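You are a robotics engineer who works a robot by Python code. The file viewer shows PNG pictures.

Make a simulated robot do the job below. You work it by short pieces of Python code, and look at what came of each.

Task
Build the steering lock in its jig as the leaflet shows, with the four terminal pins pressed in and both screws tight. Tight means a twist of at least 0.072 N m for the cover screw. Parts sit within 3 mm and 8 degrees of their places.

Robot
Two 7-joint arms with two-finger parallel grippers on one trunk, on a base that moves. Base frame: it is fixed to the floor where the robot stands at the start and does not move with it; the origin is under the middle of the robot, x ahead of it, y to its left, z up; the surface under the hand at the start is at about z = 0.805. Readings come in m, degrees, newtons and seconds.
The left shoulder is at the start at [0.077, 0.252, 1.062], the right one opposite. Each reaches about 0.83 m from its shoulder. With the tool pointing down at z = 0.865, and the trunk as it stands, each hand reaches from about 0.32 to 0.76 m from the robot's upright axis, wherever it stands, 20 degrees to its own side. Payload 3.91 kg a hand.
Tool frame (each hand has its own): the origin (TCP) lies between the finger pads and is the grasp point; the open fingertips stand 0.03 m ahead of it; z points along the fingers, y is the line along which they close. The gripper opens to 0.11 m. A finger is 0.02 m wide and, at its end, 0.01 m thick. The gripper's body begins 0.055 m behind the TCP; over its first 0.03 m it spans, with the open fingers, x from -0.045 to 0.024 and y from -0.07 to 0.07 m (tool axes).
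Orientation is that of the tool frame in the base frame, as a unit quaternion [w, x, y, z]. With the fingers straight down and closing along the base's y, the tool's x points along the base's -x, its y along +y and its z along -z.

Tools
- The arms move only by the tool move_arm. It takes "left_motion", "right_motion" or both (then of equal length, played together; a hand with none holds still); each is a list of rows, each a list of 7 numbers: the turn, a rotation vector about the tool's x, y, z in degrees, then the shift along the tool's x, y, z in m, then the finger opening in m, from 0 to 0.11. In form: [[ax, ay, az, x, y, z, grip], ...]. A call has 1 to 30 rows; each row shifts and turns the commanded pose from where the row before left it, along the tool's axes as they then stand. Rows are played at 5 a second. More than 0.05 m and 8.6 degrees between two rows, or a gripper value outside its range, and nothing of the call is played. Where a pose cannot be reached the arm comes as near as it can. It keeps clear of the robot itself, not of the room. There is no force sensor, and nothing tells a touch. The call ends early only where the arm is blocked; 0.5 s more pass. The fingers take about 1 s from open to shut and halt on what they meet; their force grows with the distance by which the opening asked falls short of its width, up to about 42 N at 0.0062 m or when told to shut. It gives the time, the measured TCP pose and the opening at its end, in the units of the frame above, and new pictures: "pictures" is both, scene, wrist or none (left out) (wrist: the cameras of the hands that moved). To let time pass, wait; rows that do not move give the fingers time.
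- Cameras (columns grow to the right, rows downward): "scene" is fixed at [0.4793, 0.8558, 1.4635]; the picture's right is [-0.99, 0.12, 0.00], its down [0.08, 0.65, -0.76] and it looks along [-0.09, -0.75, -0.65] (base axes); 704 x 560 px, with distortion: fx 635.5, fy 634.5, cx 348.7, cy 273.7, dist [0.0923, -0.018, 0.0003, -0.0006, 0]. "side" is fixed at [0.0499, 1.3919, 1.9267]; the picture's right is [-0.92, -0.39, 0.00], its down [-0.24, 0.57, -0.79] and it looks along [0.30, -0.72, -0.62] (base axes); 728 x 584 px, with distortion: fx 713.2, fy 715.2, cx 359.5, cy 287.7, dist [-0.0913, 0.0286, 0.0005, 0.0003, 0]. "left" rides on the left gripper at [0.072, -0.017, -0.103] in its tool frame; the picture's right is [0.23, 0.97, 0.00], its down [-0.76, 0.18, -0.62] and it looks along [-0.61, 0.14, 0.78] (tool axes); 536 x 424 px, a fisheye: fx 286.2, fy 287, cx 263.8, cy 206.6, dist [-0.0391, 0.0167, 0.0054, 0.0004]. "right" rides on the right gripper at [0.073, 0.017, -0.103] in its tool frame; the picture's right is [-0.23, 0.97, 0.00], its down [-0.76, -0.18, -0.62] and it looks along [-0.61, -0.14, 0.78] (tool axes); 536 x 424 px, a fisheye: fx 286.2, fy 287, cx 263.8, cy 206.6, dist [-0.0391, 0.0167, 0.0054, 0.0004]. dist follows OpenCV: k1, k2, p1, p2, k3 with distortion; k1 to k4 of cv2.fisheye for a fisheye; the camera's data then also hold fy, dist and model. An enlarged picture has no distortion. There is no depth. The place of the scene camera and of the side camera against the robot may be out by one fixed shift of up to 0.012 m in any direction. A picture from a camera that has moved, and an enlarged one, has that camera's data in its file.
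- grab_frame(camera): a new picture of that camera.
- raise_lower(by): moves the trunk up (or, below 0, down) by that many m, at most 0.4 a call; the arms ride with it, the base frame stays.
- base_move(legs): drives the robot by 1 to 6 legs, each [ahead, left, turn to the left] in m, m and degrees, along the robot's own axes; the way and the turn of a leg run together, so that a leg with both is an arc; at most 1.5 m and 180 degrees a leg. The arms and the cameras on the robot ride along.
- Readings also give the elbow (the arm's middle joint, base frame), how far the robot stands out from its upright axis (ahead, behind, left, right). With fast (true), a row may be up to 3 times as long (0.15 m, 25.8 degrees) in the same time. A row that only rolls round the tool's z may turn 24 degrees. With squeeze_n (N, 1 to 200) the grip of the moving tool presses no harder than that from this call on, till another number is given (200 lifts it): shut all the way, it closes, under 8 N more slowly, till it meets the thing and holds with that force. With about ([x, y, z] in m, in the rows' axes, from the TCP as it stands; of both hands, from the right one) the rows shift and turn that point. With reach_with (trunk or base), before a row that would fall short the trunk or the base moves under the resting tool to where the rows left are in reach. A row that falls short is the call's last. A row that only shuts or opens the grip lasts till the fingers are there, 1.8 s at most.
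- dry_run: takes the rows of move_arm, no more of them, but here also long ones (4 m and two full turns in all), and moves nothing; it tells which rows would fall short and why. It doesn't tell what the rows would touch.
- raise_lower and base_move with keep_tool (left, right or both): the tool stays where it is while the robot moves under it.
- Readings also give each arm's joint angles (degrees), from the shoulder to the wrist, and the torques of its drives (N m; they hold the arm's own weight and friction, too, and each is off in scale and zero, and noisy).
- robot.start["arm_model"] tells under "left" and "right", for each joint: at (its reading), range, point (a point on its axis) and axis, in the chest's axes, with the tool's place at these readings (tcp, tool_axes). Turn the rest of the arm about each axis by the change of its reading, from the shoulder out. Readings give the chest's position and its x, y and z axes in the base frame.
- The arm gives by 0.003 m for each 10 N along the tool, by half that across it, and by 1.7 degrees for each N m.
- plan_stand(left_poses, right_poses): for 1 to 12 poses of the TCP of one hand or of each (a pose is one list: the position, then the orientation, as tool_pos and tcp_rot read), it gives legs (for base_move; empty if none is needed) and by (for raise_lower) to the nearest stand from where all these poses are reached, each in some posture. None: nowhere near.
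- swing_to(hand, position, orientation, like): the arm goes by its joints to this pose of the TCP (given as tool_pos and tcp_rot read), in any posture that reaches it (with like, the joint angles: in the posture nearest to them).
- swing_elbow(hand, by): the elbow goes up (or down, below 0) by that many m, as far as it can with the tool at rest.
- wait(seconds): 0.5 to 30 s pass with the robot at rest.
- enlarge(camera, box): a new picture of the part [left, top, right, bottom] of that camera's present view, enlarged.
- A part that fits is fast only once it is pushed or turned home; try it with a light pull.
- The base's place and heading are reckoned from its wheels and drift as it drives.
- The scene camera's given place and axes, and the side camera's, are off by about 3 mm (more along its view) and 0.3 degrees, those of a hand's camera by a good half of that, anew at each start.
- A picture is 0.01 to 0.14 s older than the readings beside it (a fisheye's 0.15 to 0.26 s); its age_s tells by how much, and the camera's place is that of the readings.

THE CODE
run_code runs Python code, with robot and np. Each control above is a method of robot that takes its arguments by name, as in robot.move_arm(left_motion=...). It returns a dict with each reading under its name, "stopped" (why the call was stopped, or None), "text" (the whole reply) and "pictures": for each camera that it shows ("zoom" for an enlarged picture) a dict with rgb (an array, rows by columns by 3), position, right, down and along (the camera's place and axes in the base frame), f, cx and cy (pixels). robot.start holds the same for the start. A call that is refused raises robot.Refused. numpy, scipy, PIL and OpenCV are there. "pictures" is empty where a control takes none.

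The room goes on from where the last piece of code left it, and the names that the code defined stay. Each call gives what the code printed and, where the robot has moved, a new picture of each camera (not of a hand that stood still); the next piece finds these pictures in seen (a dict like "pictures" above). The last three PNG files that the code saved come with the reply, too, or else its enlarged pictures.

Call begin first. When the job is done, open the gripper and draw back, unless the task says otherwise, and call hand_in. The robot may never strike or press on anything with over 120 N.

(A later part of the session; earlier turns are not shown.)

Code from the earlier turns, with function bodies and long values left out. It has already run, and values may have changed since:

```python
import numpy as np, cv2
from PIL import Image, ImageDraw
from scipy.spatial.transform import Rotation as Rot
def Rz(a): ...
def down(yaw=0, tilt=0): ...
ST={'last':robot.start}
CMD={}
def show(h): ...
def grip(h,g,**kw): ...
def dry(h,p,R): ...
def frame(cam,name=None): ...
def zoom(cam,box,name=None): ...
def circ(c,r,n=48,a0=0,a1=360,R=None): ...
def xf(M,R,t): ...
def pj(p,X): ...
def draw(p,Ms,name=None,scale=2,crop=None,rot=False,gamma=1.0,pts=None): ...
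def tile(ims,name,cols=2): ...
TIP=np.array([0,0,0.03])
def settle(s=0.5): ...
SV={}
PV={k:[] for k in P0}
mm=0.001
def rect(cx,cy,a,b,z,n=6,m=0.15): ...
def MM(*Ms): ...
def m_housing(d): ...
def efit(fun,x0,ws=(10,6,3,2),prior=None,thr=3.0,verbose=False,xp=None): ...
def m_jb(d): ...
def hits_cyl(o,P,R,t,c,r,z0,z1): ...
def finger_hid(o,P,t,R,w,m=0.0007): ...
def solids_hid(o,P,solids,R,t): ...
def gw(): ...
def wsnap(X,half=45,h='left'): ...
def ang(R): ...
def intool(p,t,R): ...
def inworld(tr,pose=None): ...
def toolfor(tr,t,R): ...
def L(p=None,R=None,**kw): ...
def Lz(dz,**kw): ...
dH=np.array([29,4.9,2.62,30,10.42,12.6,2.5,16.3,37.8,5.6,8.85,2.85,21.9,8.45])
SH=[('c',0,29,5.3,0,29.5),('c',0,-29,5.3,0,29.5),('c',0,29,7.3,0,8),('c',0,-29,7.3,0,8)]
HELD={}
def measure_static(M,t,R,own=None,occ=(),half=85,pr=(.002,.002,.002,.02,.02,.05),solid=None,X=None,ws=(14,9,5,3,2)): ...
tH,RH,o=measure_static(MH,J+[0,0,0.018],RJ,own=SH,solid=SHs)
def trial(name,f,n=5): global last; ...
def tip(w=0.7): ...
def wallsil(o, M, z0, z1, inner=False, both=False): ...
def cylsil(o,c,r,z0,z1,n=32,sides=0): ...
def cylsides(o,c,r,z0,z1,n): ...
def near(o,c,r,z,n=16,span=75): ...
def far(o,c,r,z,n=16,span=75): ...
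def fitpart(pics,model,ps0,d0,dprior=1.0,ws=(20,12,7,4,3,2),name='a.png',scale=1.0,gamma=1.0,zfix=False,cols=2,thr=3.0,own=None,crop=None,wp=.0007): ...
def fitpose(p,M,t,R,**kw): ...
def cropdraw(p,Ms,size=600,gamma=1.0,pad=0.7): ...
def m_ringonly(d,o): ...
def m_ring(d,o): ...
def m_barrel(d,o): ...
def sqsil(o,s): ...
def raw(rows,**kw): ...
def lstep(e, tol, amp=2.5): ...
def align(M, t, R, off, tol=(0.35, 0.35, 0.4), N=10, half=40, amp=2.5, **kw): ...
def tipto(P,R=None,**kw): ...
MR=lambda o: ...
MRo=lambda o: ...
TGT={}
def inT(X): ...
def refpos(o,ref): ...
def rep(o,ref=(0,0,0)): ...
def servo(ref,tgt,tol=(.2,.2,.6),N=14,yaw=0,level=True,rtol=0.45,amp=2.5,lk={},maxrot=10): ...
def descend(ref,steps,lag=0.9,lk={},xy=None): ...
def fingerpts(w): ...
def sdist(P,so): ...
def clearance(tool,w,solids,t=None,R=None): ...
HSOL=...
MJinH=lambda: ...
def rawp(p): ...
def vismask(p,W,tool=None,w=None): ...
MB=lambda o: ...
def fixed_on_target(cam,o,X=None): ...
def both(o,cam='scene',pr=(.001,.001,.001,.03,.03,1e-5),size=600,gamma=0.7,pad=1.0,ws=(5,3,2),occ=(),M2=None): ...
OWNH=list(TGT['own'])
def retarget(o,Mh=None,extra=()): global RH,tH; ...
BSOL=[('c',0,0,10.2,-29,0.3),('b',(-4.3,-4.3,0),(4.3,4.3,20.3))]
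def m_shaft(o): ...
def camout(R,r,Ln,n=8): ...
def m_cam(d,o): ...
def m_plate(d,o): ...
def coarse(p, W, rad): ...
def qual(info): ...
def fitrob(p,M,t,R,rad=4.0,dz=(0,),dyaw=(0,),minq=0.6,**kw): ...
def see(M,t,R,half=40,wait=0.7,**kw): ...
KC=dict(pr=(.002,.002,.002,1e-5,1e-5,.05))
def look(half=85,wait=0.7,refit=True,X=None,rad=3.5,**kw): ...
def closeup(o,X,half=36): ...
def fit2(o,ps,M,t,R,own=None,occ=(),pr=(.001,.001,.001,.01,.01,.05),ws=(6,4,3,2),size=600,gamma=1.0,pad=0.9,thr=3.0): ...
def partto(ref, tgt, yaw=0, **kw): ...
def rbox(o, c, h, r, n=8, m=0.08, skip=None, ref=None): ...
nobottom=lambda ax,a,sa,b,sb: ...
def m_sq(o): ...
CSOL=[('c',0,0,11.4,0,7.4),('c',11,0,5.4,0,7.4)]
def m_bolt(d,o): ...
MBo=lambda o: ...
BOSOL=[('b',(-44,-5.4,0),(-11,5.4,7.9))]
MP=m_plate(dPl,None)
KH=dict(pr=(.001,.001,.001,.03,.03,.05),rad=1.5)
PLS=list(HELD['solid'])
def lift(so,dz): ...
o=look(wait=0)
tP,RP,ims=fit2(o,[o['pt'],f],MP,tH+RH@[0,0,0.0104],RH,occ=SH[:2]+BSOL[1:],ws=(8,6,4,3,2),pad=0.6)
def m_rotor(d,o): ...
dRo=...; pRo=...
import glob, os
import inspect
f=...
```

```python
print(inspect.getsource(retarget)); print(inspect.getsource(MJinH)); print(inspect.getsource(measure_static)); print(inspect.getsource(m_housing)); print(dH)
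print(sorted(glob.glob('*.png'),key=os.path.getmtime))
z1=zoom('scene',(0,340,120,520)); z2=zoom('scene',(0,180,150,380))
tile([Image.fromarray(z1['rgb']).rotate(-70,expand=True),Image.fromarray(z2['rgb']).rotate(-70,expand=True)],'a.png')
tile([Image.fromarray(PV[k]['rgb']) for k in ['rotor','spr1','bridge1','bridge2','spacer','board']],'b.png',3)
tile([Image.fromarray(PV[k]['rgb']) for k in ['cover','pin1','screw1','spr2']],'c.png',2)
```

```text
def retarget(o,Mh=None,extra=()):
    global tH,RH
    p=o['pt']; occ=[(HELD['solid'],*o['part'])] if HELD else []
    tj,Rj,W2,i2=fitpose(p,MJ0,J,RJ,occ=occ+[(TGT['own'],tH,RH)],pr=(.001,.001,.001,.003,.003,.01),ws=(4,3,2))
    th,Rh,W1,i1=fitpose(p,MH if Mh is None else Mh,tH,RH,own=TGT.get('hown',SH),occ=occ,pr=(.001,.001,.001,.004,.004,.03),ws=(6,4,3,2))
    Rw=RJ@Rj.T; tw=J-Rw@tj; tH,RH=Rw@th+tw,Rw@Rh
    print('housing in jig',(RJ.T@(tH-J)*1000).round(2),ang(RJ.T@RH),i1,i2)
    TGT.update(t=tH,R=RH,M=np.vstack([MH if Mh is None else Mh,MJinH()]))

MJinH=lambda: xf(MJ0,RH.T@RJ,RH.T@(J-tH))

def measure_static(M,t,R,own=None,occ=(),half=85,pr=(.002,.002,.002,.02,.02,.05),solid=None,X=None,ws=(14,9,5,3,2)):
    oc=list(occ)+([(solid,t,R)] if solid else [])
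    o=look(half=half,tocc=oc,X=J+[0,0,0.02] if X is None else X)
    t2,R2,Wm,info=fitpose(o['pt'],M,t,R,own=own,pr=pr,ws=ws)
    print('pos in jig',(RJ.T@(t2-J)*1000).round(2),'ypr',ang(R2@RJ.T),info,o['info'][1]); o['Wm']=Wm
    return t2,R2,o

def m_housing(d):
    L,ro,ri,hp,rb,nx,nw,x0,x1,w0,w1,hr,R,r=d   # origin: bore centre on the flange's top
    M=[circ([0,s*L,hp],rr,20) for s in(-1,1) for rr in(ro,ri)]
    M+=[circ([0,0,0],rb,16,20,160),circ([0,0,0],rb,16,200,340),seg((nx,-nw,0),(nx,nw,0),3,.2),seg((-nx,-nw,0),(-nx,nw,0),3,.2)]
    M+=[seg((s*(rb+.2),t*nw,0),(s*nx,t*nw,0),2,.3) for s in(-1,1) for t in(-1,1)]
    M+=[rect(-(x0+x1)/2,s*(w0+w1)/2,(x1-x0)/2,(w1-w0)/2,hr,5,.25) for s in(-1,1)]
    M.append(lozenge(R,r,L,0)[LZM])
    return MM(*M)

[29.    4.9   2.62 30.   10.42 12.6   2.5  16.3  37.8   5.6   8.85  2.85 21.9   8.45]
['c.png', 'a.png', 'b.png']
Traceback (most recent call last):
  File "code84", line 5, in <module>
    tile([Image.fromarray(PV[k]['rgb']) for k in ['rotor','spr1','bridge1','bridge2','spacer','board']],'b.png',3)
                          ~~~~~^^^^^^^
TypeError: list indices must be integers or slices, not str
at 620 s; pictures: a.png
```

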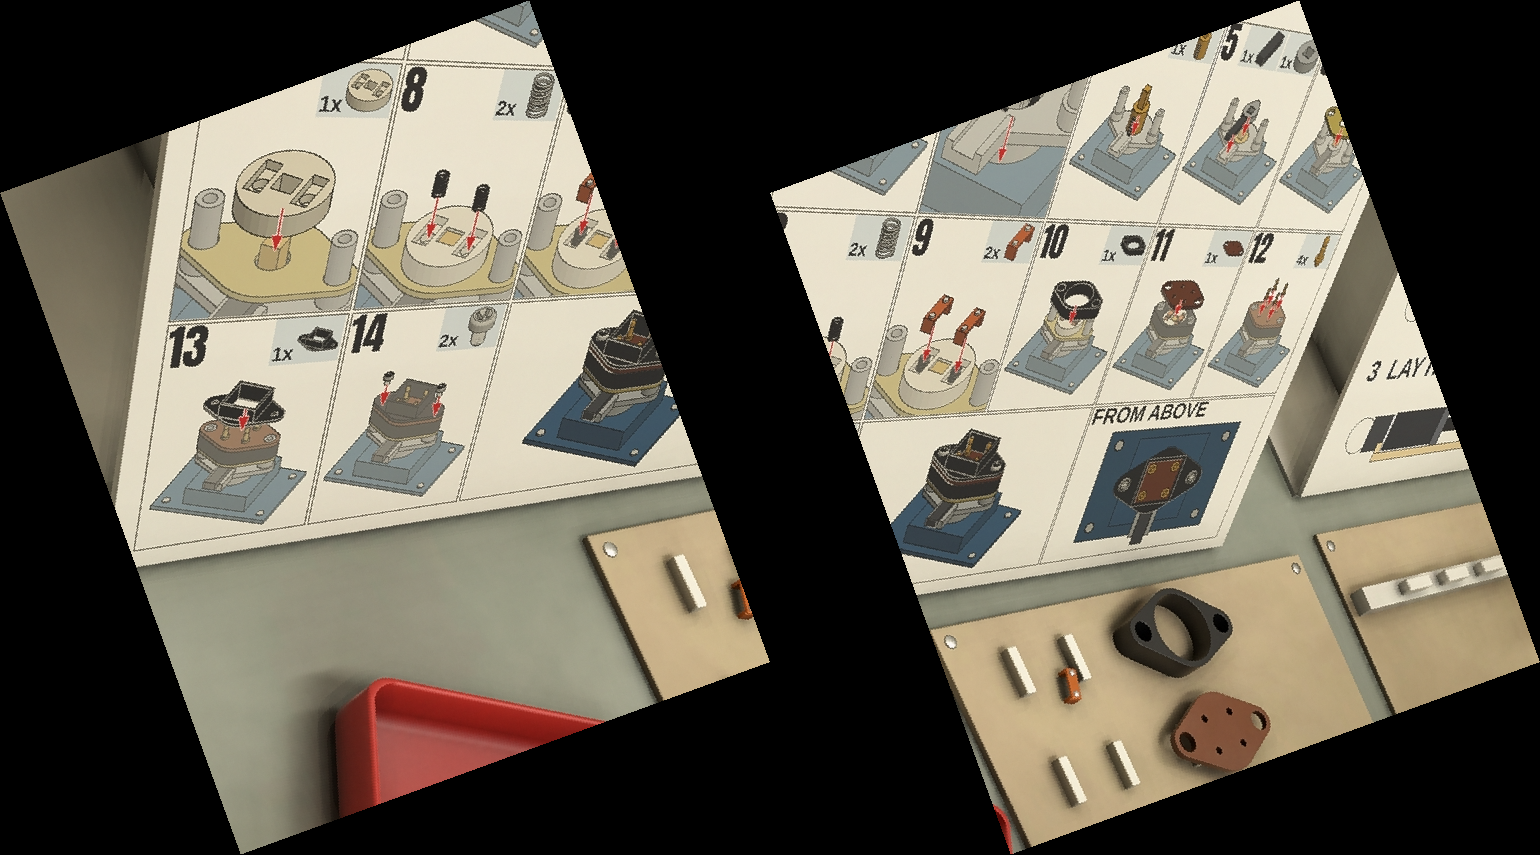

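```python
o=look(); retarget(o); o=look(wait=0); rep(o)
tS0=TGT['t']+TGT['R']@np.array([0.4,0.25,19.5])*mm
pc=closeup(o,tS0); f,Wt=fixed_on_target('scene',o)
tS,RS,ims=fit2(o,[pc,f],m_sq,tS0,TGT['R'],occ=[s for s in TGT['own'] if not (s[0]=='b' and s[1][0]==-4.3)],pr=(.001,.001,.001,.003,.003,.1))
tile(ims,'a.png')
print({k:len(v) for k,v in PV.items()})
tile([Image.fromarray(PV[k][0]['rgb']) for k in ['rotor','spr1','bridge1','bridge2','spacer','board']],'b.png',3)
tile([Image.fromarray(PV[k][0]['rgb']) for k in ['cover','pin1','screw1','spr2']],'c.png',2)
```

```text
housing in jig [-0.36 -0.09 17.2 ] [-0.06  0.02  0.  ] inl 112/112 med 0.11 px inl 57/60 med 0.18 px
tip [-0.07 -0.53 45.9 ] ('', 'inl 168/172 med 0.13 px')
scene trim [0.14 0.39 0.52] inl 82/114 med 0.47 px
fit2 at [ 1.34  0.36 18.2 ] ypr [ 0.35 -0.04 -0.22] inl 32/34 med 0.21 px [34, 0]
{'housing': 3, 'barrel': 3, 'ring': 3, 'cover': 2, 'rotor': 3, 'spacer': 2, 'board': 2, 'plate': 2, 'cam': 2, 'bridge1': 2, 'bridge2': 2, 'spr1': 2, 'spr2': 2, 'bolt': 2, 'screw1': 2, 'screw2': 2, 'pin1': 2, 'pin2': 2, 'pin3': 2, 'pin4': 2, 'r1': 2, 'r2': 2, 'r3': 2, 'r4': 1}
at 620 s; pictures: scene, side, a.png, b.png, c.png
```

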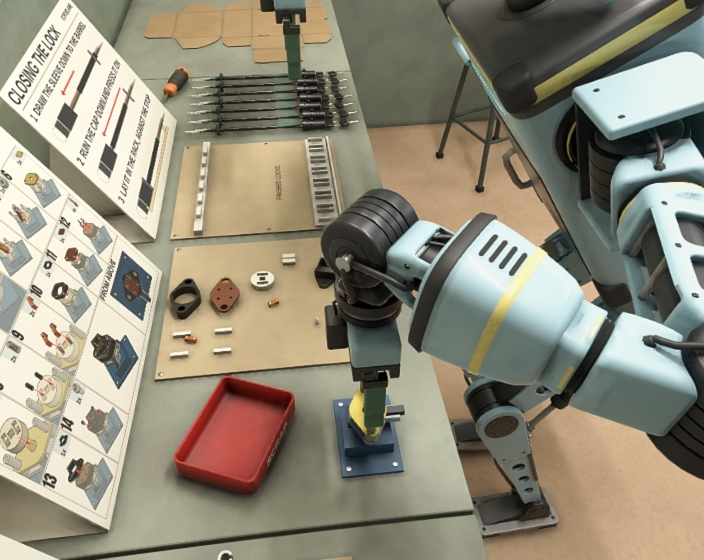

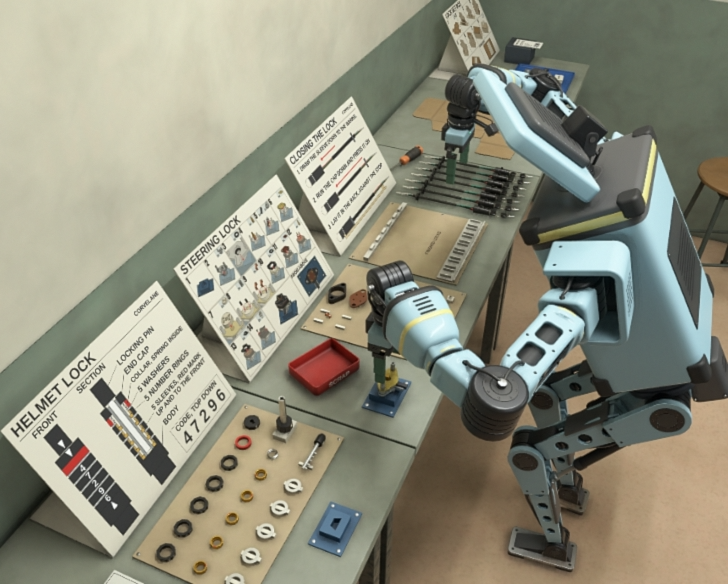

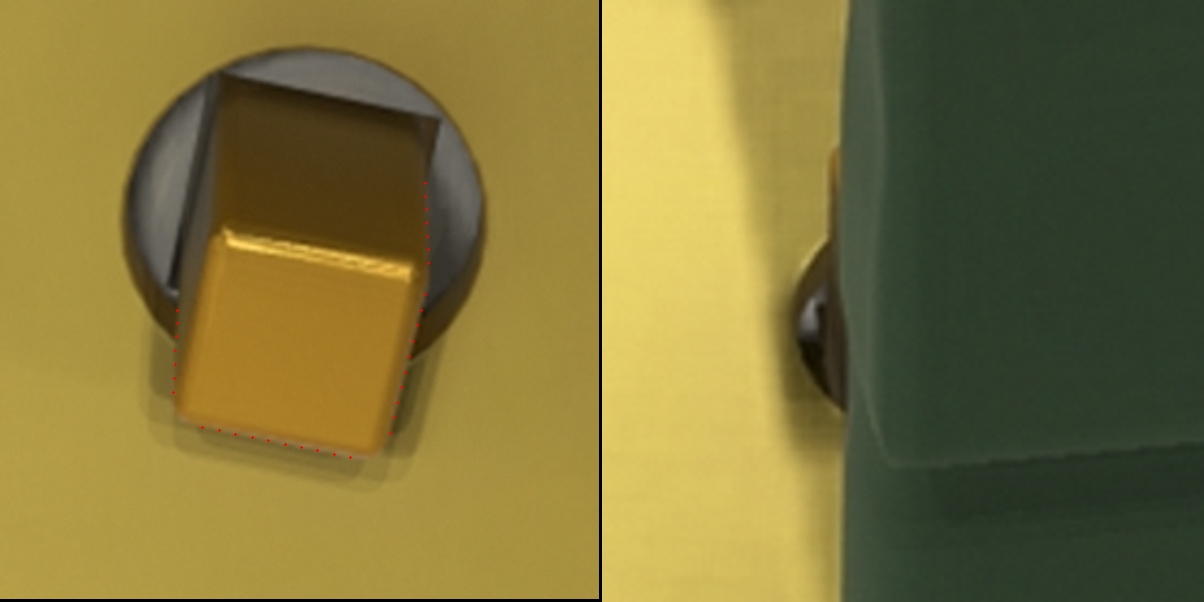

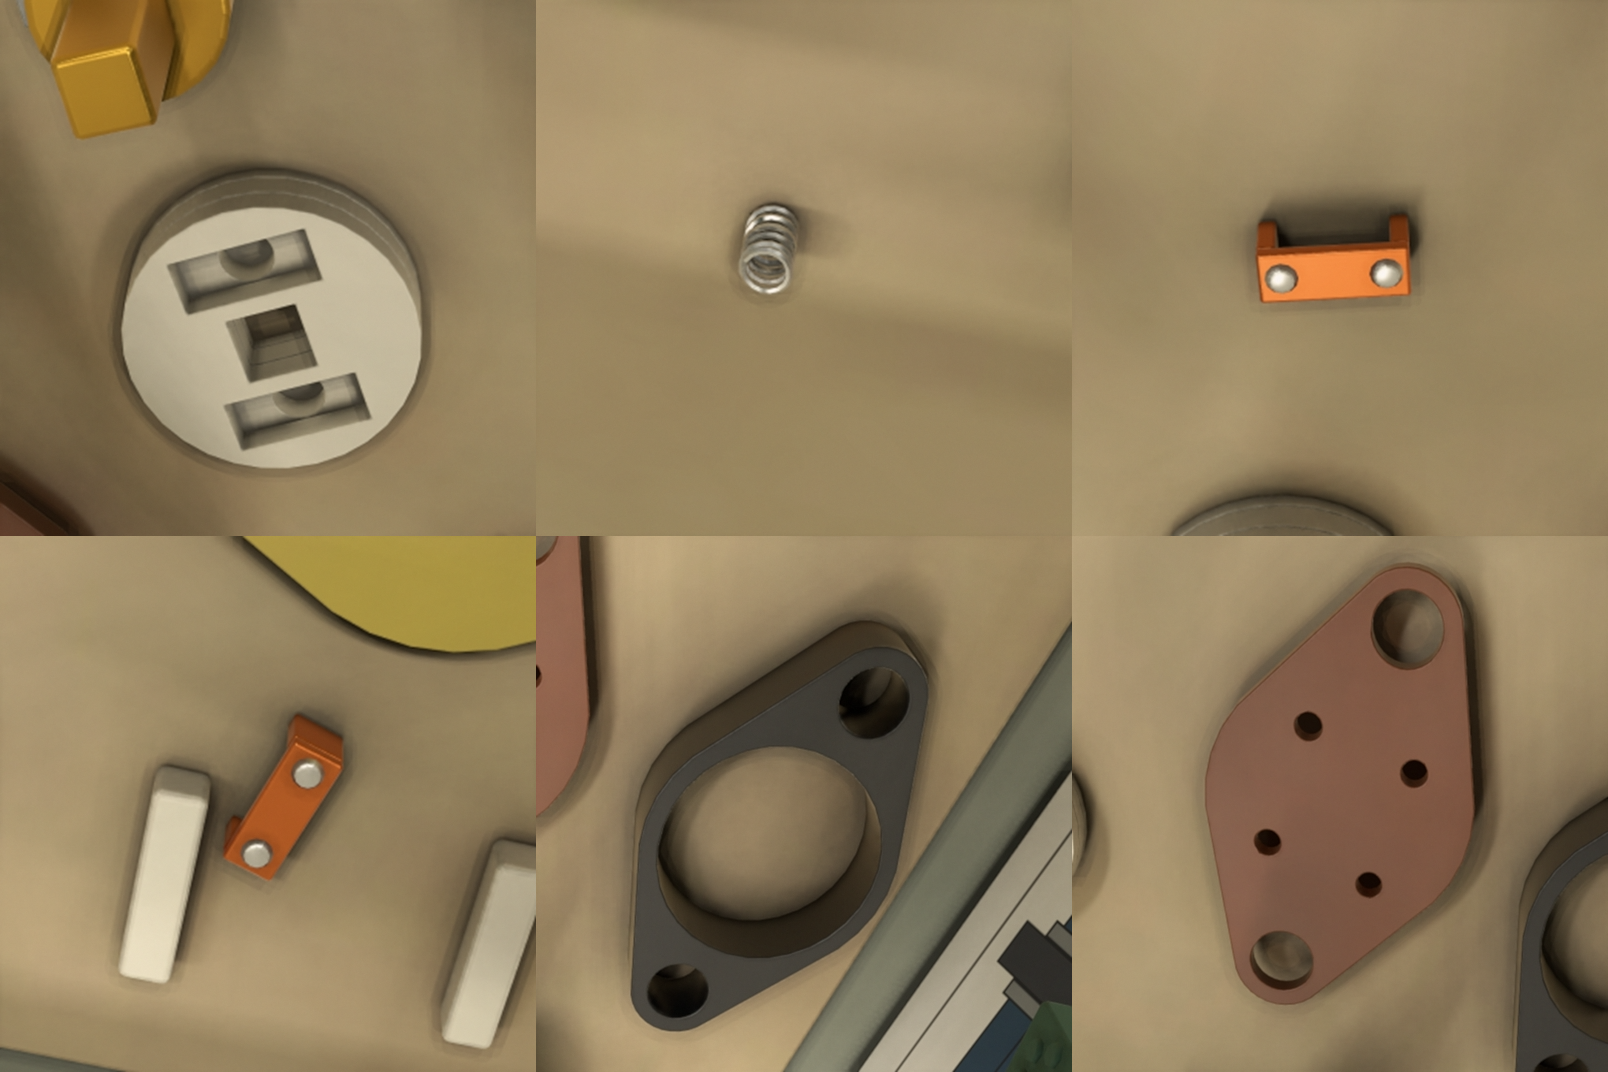

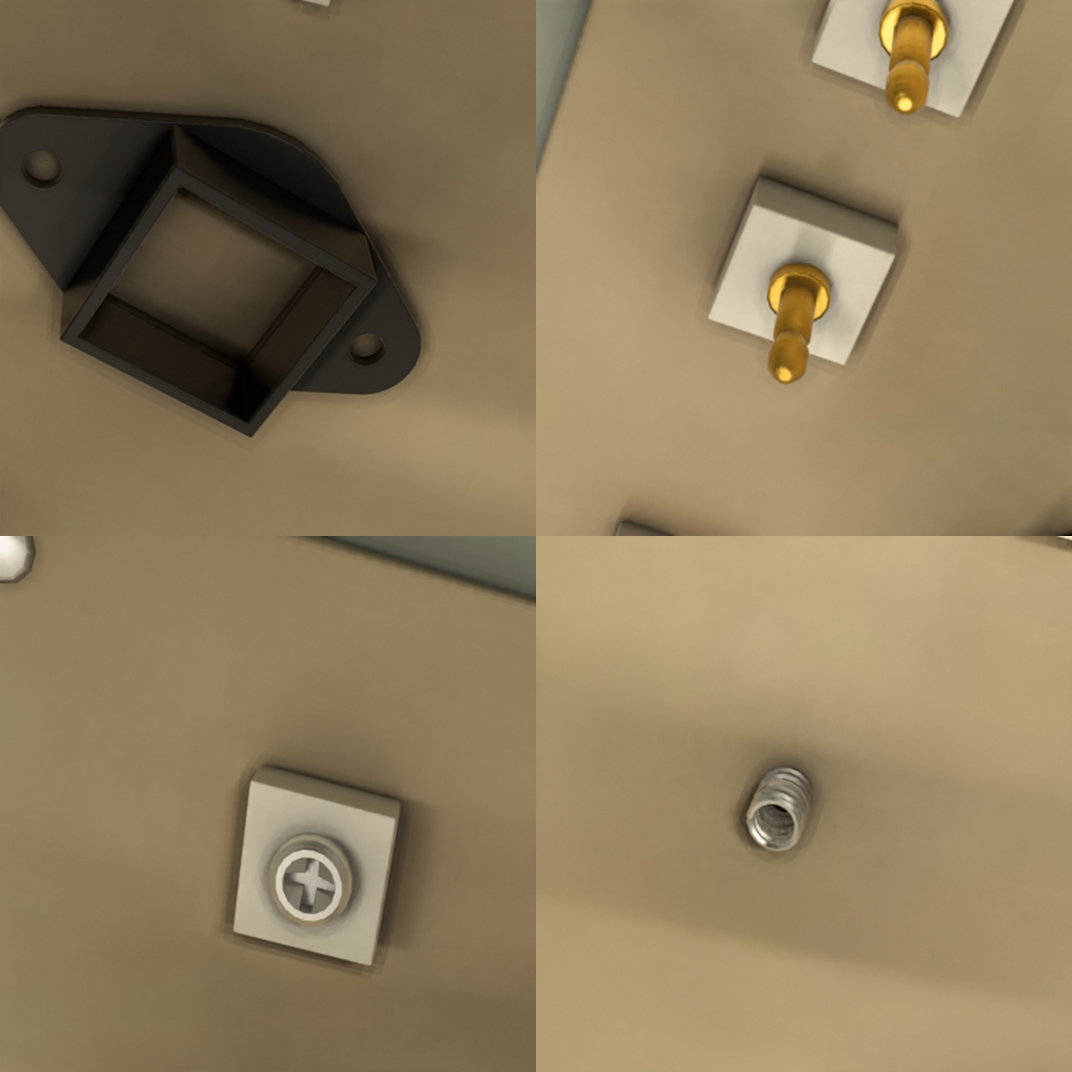

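```python
pc0=pc; o0=o
Lz(0.01,quiet=True); L(None,down(89.5),g=0.05)
o=look(); rep(o)
pc=closeup(o,tS0); f,Wt=fixed_on_target('scene',o)
NOSH=[s for s in TGT['own'] if not (s[0]=='b' and s[1][0]==-4.3)]
def fitm(ps,M,t,R,occ=(),own=None,pr=(.001,.001,.001,.01,.01,.05),ws=(6,4,3,2),size=600,gamma=1.0,pad=0.9,thr=3.0,quiet=False):
    # static part in several pictures that carry their own 'tool' and 'w' (target frame)
    Ms=[]
    for p in ps:
        Mv=M(R.T@(p['position']-t)*1000) if callable(M) else M; W=xf(Mv,R,t); P=W[:,:3]; c=p['position']
        hid=solids_hid(c,P,own or [],R,t)|solids_hid(c,P,list(occ),TGT['R'],TGT['t'])
        if 'tool' in p: hid|=finger_hid(c,P,*p['tool'],p['w'])
        Ms.append((Mv[~hid],Mv))
    g=lambda x:(t+x[:3],Rot.from_rotvec(x[3:]).as_matrix()@R)
    x,info=efit(lambda x:[(p,xf(M[0],g(x)[1],g(x)[0])) for p,M in zip(ps,Ms) if len(M[0])],np.zeros(6),ws=ws,prior=pr,thr=thr)
    t2,R2=g(x)
    if not quiet: print('fitm at',inT(t2).round(2),'ypr',ang(TGT['R'].T@R2),info,[len(M[0]) for M in Ms])
    ims=[]
    for p,M in zip(ps,Ms):
        uv=pj(p,xf(M[1],R2,t2)[:,:3]); c=(uv.min(0)+uv.max(0))/2; h=(uv.max(0)-uv.min(0)).max()*pad+8
        ims.append(draw(p,[xf(M[0],R2,t2)] if len(M[0]) else [],scale=size/(2*h),gamma=gamma,crop=(c[0]-h,c[1]-h,c[0]+h,c[1]+h)))
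    return t2,R2,ims
def tag(p,o): p['tool']=o['tool']; p['w']=gw(); return p
tS,RS,ims=fitm([pc0,tag(pc,o),tag(f,o)],m_sq,tS0,TGT['R'],occ=NOSH,pr=(.001,.001,.001,.003,.003,.1))
tile(ims,'a.png',3); draw(o['p'],o['W'],'b.png',1.5)
print(ST['last']['left_joints'] if 'left_joints' in ST['last'] else ST['last'].keys())
r=dry('left',[0.5266,0.110,0.93],down(89.5))
```

```text
left t 623.9 pos [0.4076 0.4009 0.9236] yaw/tilt/roll [89.51  0.   -0.16] grip 0.0517 meas-cmd mm [ 0.6  1.5 -1.9] rot [-0.   -0.16  0.01]
tip [ 0.17  0.71 55.83] ('', 'inl 184/197 med 0.25 px')
scene trim [0.16 0.38 0.52] inl 169/208 med 0.36 px
fitm at [ 0.42  0.14 20.1 ] ypr [0.78 0.04 0.06] inl 88/102 med 0.28 px [34, 34, 34]
dict_keys(['stopped', 'text', 't', 'left_tool_pos', 'left_tcp_rot', 'left_grip_width', 'left_joint angles', 'left_joint torques', 'left_elbow', 'right_tool_pos', 'right_tcp_rot', 'right_grip_width', 'right_joint angles', 'right_joint torques', 'right_elbow', 'trunk travel left (down, up)', 'robot x, y, heading', 'stands out', 'chest position', 'chest axes', 'pictures'])
every row is in reach
at 625 s; pictures: scene, left, side, a.png, b.png
```

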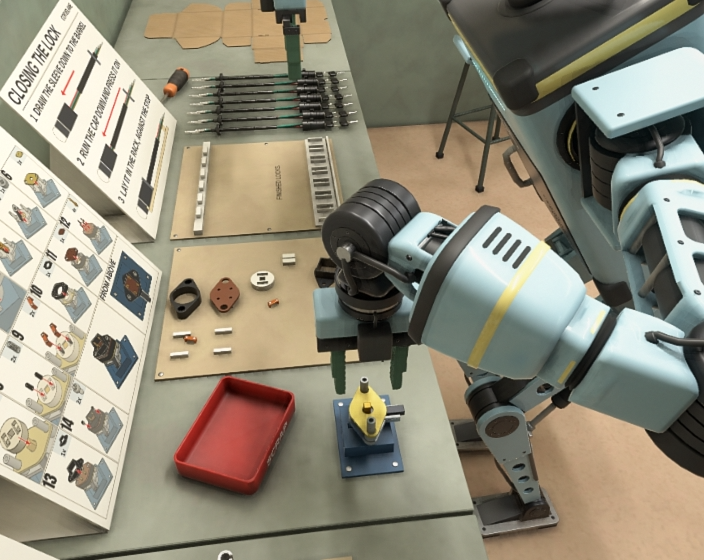

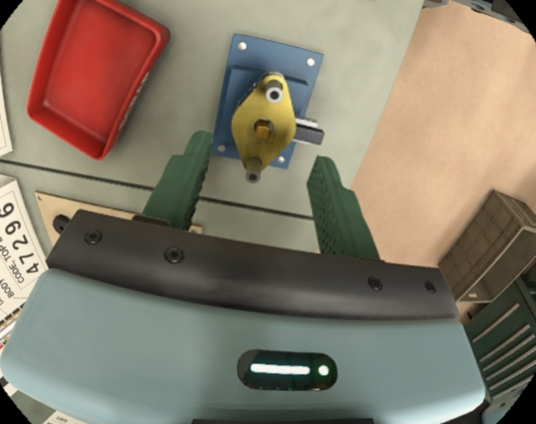

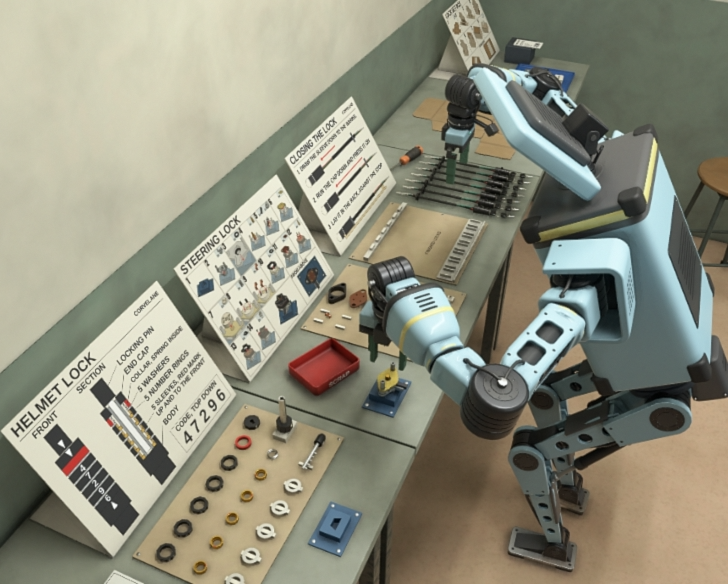

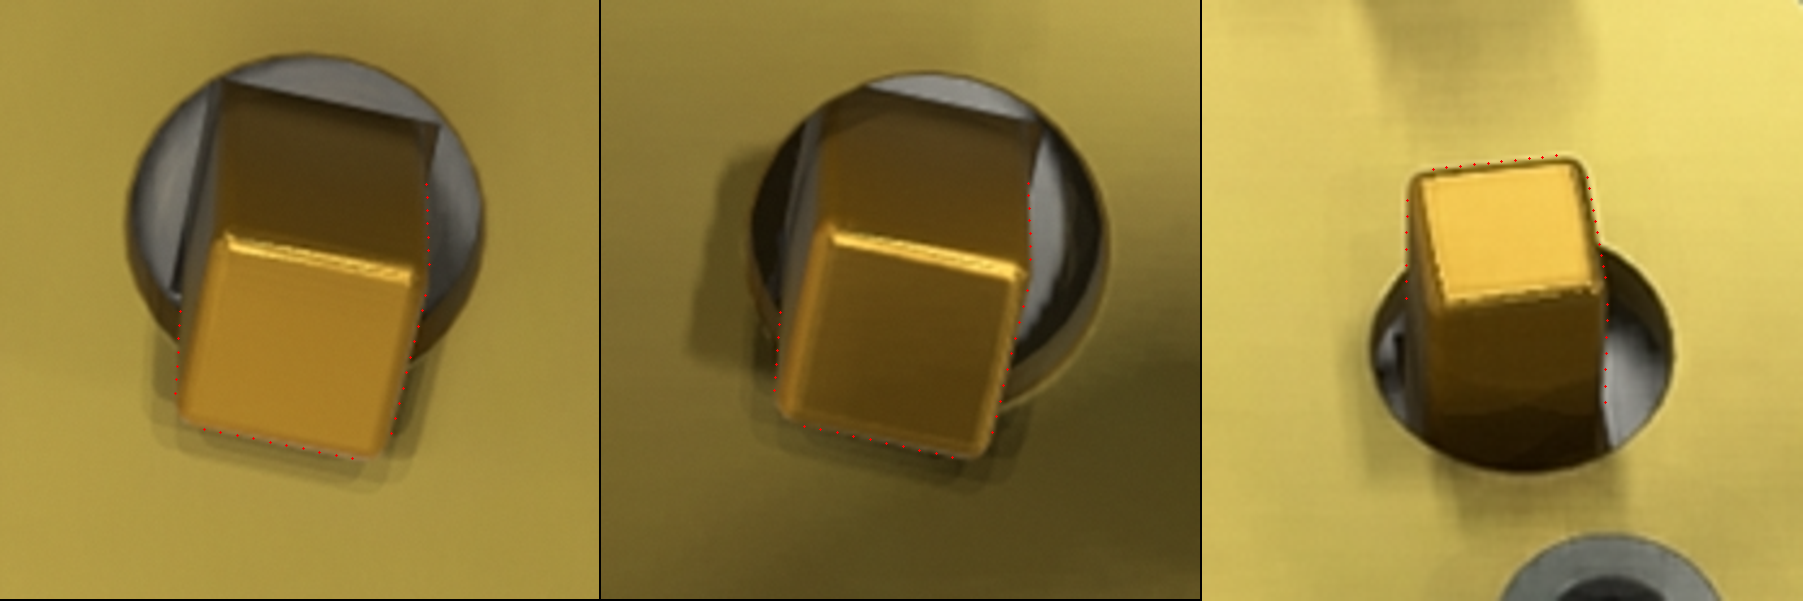

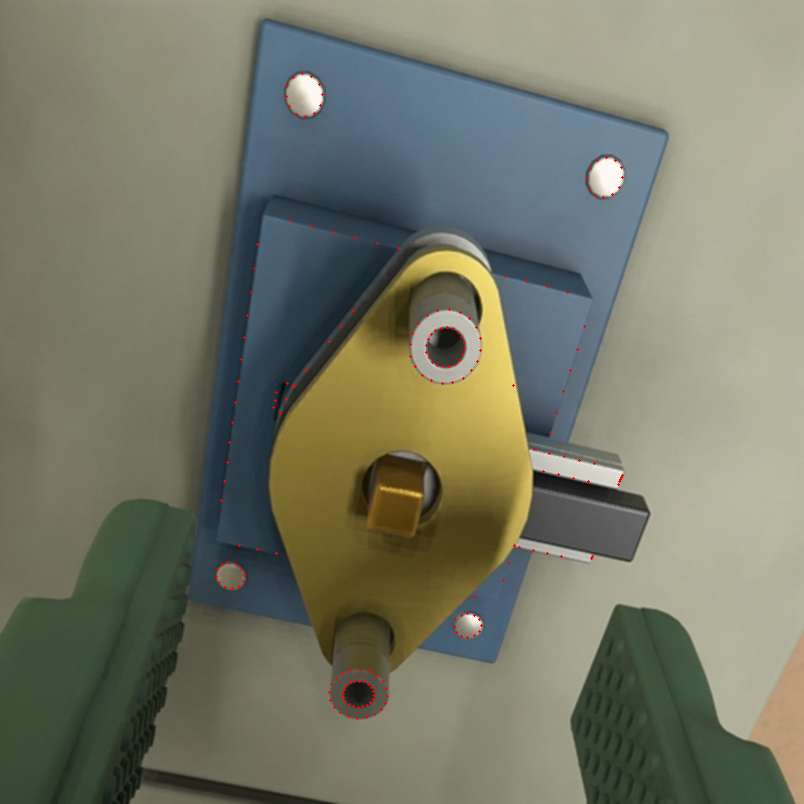

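```python
SHAFT=inT(tS).copy(); SHYAW=0.7
Lz(0.015,quiet=True)
L([0.5266,0.110,0.935],down(89.5),g=0.043)
MRo=lambda o:m_rotor(dRo,o)
tipto(pRo[:3]+[0,0,0.025],step=0.02)
tR,RR,p,Wm,info=see(MRo,pRo[:3],Rz(pRo[3]),half=60,rad=5,**KC); print(tR,ang(RR),info)
draw(p,[Wm],'a.png',1.6)
```

```text
left t 627.6 pos [0.5301 0.11   0.931 ] yaw/tilt/roll [89.68  0.24  0.24] grip 0.0426 meas-cmd mm [ 3.5  0.  -4. ] rot [0.24 0.24 0.18]
left t 628.8 pos [0.5273 0.1074 0.8702] yaw/tilt/roll [89.51  0.16  0.16] grip 0.0426 meas-cmd mm [ 0.7 -2.6 -1.1] rot [0.16 0.16 0.01]
[0.527  0.1103 0.8161] [-0.54 -0.    0.  ] inl 121/136 med 0.14 px
at 629 s; pictures: scene, left, side, a.png
```

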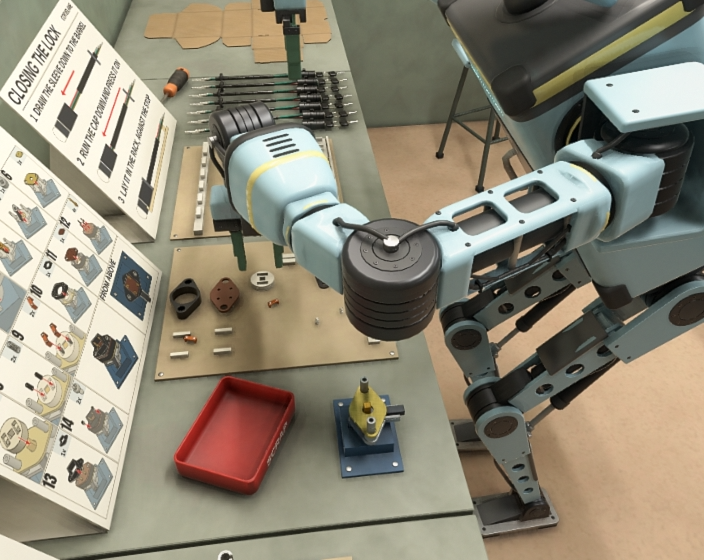

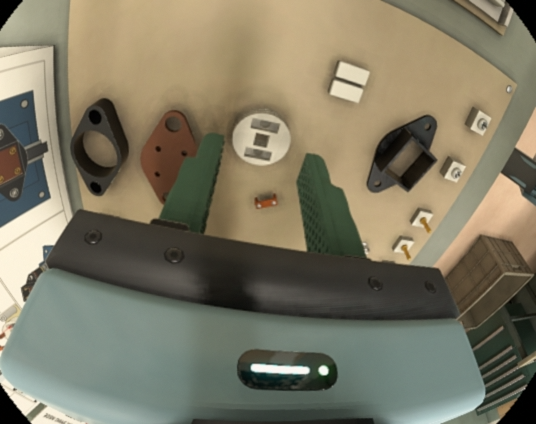

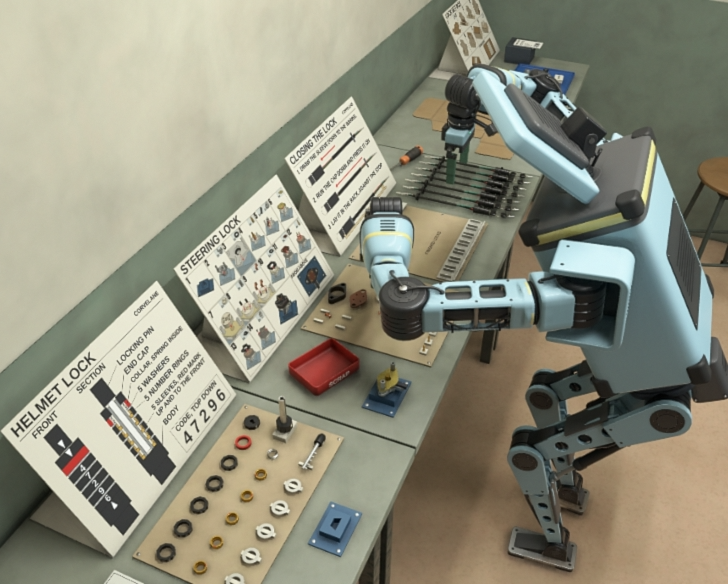

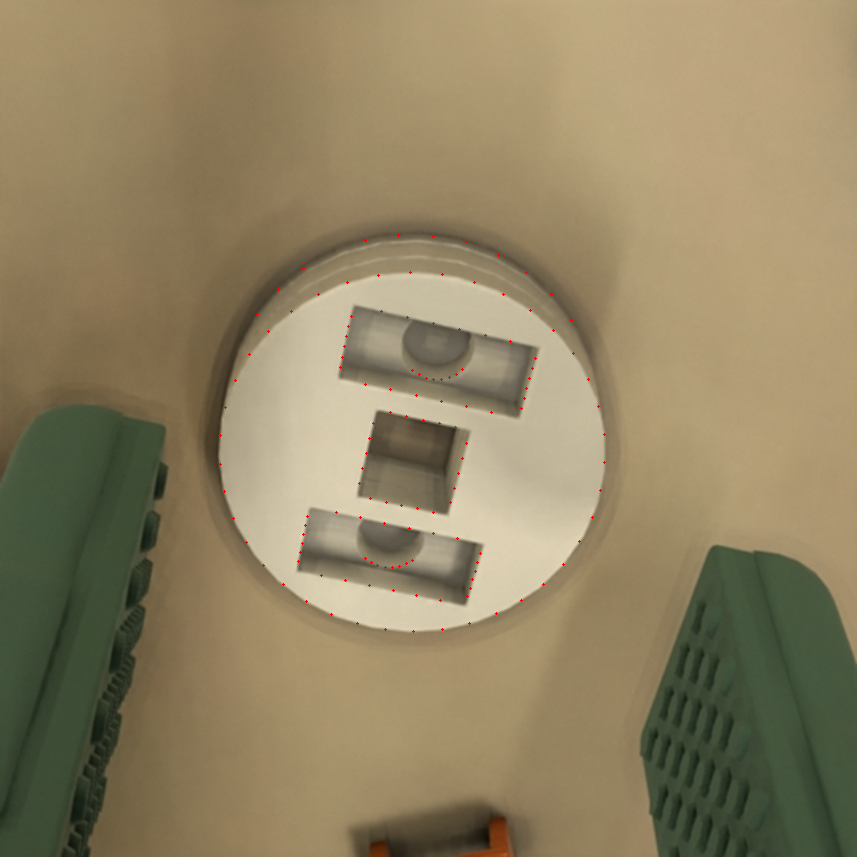

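```python
tipto(tR+[0,0,0.004],step=0.01,quiet=True)
tR,RR,p,Wm=align(MRo,tR,RR,[0,0,4],tol=(.6,.6,.6),half=66,**KC)
raw([(0,0,-3),(0,0,-3),(0,0,-3),(0,0,-2)])
tR,RR,p,Wm=align(MRo,tR,RR,[0,0,-7],tol=(.35,.45,.5),half=66,amp=1.5,**KC)
draw(p,[Wm],'a.png',1.4); show('left')
```

```text
0 err [-0.43  0.41  0.17] yaw -0.54 inl 123/136 med 0.14 px
0 err [-0.77  0.36 -0.4 ] yaw -0.55 inl 124/136 med 0.17 px
1 err [ 0.21  0.06 -0.11] yaw -0.54 inl 127/136 med 0.17 px
left t 633.9 pos [0.5268 0.1097 0.8384] yaw/tilt/roll [89.68  0.16  0.16] grip 0.0426 meas-cmd mm [-1.2 -0.5 -0.7] rot [0.16 0.16 0.18]
at 634 s; pictures: scene, left, side, a.png
```

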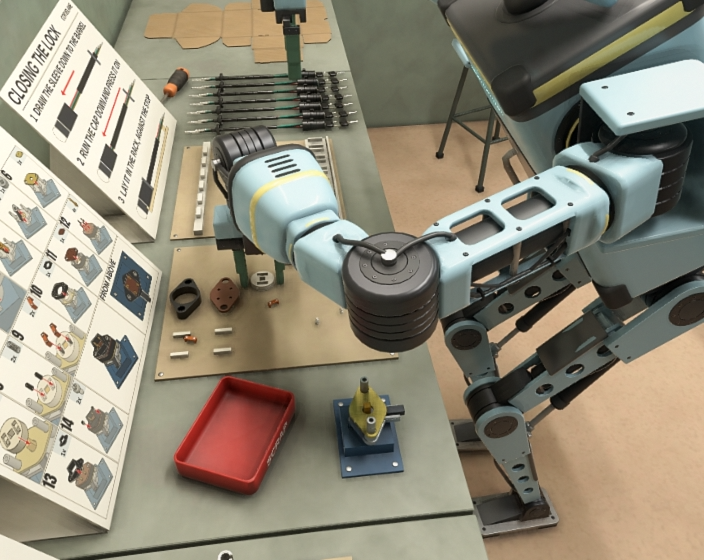

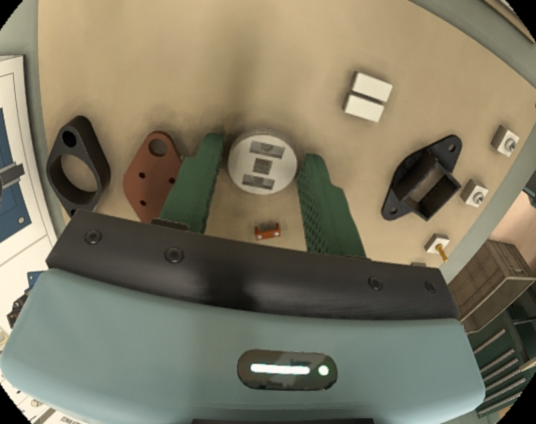

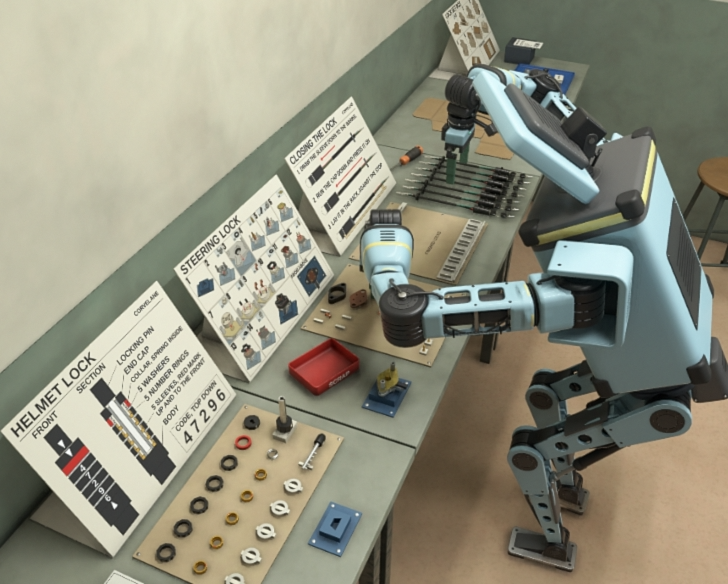

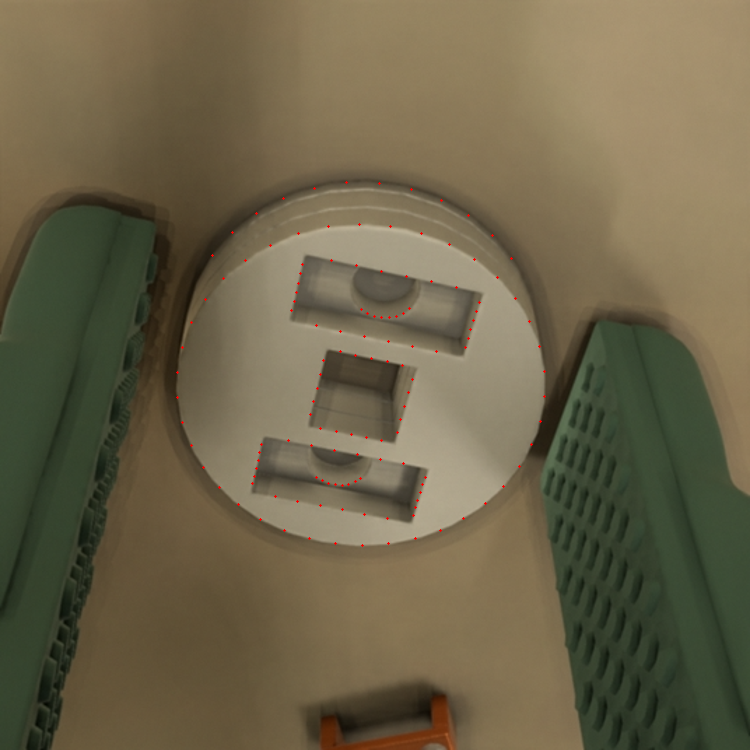

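```python
grip('left',0.0,squeeze_n=12)
t,R,p,Wm,info=see(MRo,tR,RR,half=62,**KH); tr=intool(p,t,R); print('shift',((t-tR)*1000).round(2),ang(R),info,'in tool',(tr[0]*1000).round(2),gw())
raw([(0,0,4)]*3); Lz(0.02,quiet=True)
t,R=inworld(tr); t,R,p,Wm,info=see(MRo,t,R,half=62,**KH); tr=intool(p,t,R); print(ang(R),info,'in tool',(tr[0]*1000).round(2))
ROS=[('c',0,0,18.3,-10.2,-0.3)]
HELD.clear(); HELD.update(M=MRo,tr=tr,solid=ROS,own=None,pr=(.001,.001,.001,.03,.03,.03),half=52,c=(0,0,-3),ws=(6,4,3,2))
draw(p,[Wm],'a.png',1.4)
```

```text
left t 634.9 pos [0.5268 0.1097 0.8384] yaw/tilt/roll [89.51  0.16  0.16] grip 0.0357 meas-cmd mm [-1.2 -0.5 -0.7] rot [0.16 0.16 0.01]
shift [ 0.29 -0.04  0.24] [-0.55 -0.28  0.14] inl 119/128 med 0.16 px in tool [ 0.1  -0.08 22.65] 0.0357
[-0.49 -0.05 -0.06] inl 120/128 med 0.18 px in tool [ 0.24 -0.14 22.51]
at 638 s; pictures: scene, left, side, a.png
```

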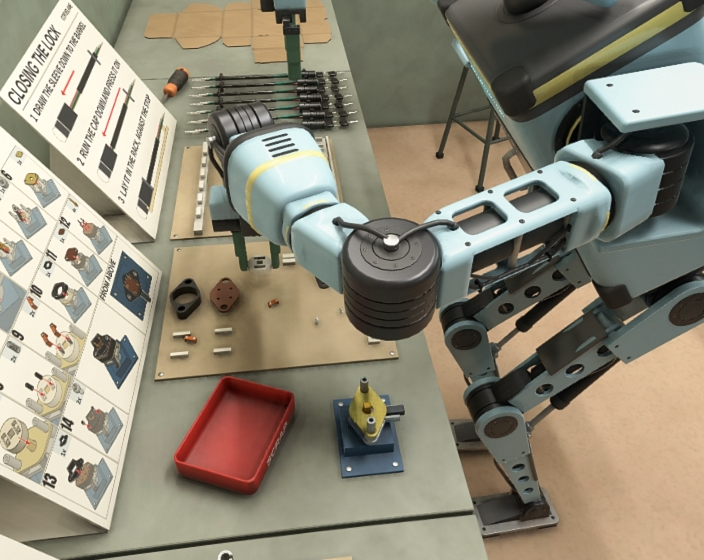

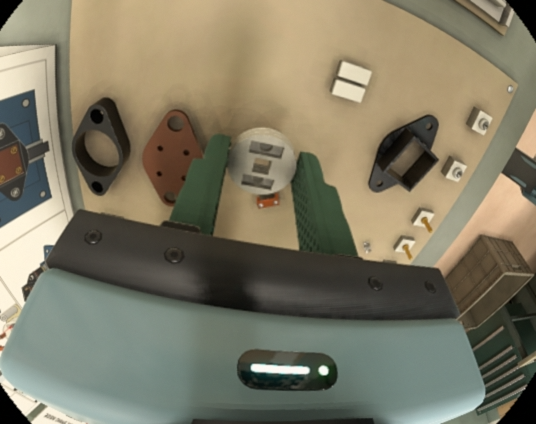

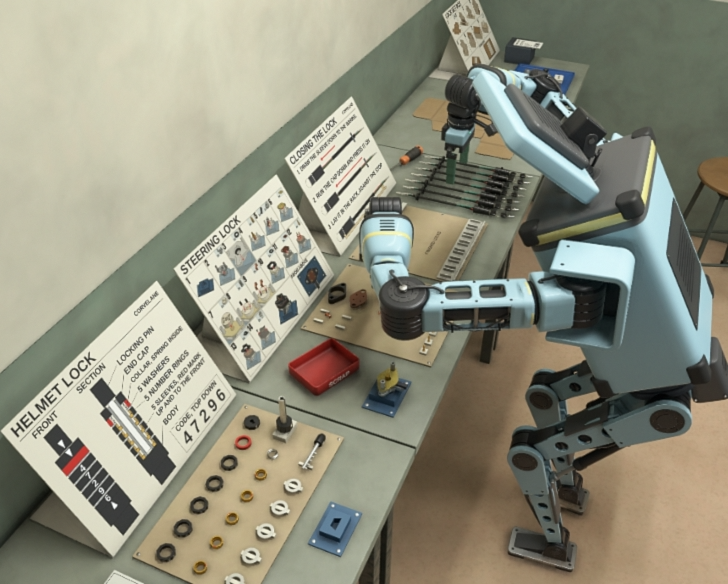

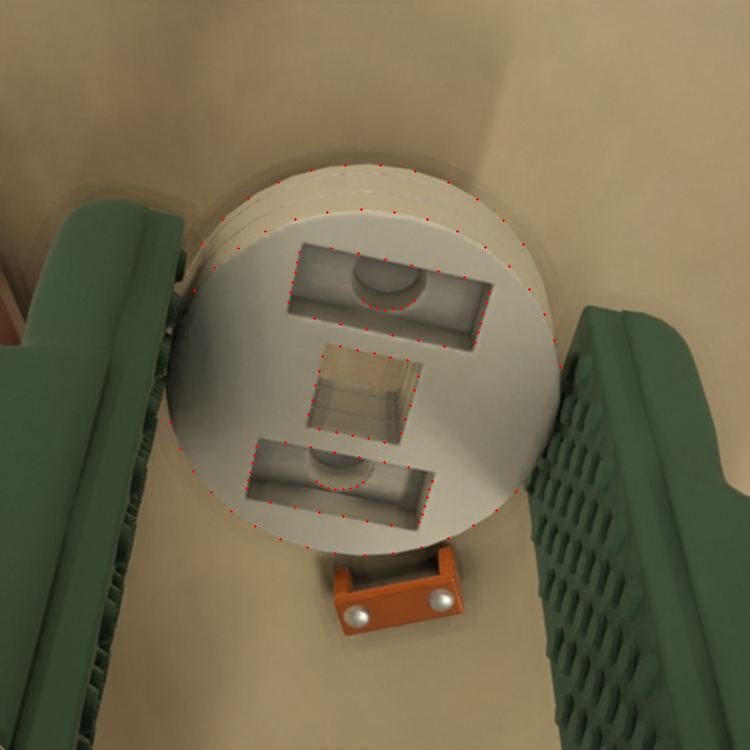

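```python
L([CMD['left'][0][0],CMD['left'][0][1],0.935],quiet=True)
REF=(0,0,-10)
partto(REF,[SHAFT[0],SHAFT[1],62],SHYAW)
o=look(); rep(o,REF)
partto(REF,[SHAFT[0],SHAFT[1],36],SHYAW,step=0.015,quiet=True)
o=look(); retarget(o); rep(o,REF)
partto(REF,[SHAFT[0],SHAFT[1],23],SHYAW,step=0.006,quiet=True)
o=look(); rep(o,REF)
t2,R2,ims=both(o,pr=(.001,.001,.001,.03,.03,.02),gamma=1.0,pad=0.7)
tile(ims,'a.png'); draw(o['p'],o['W'],'b.png',1.5); print(clearance(o['tool'],gw(),HSOL))
```

```text
left t 641.0 pos [0.4038 0.3992 0.9325] yaw/tilt/roll [90.   -0.08  0.08] grip 0.0357 meas-cmd mm [-3.4 -0.8 -1.6] rot [-0.14  0.01 -0.23]
ref [-1.18  0.16 61.58] ypr [ 0.49 -0.23 -0.4 ] | in tool [ 0.18 -0.13 22.65] | tip [-1.37  0.4  64.23] ('inl 120/128 med 0.18 px', 'inl 114/129 med 0.18 px')
housing in jig [-0.41  0.06 17.17] [-0.04 -0.05  0.45] inl 79/82 med 0.24 px inl 51/56 med 0.17 px
ref [ 1.33  0.54 35.96] ypr [ 0.44 -0.24 -0.42] | in tool [ 0.19 -0.13 22.62] | tip [ 1.13  0.79 38.58] ('inl 124/128 med 0.19 px', 'inl 123/139 med 0.26 px')
ref [ 0.97 -0.05 24.46] ypr [0.46 0.05 0.33] | in tool [ 0.19 -0.13 22.62] | tip [ 0.78  0.17 27.08] ('inl 122/128 med 0.18 px', 'inl 144/159 med 0.26 px')
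scene trim [0.08 0.35 0.61] inl 101/148 med 0.59 px
two views: shift [-0.08  0.33 -0.59] turn [ 0.19  0.38 -0.01] inl 214/251 med 0.25 px [128, 123]
[20.6, 20.4, 26.8, 26.6, 24.3, 24.1, 26.8]
at 645 s; pictures: scene, left, side, a.png, b.png
```

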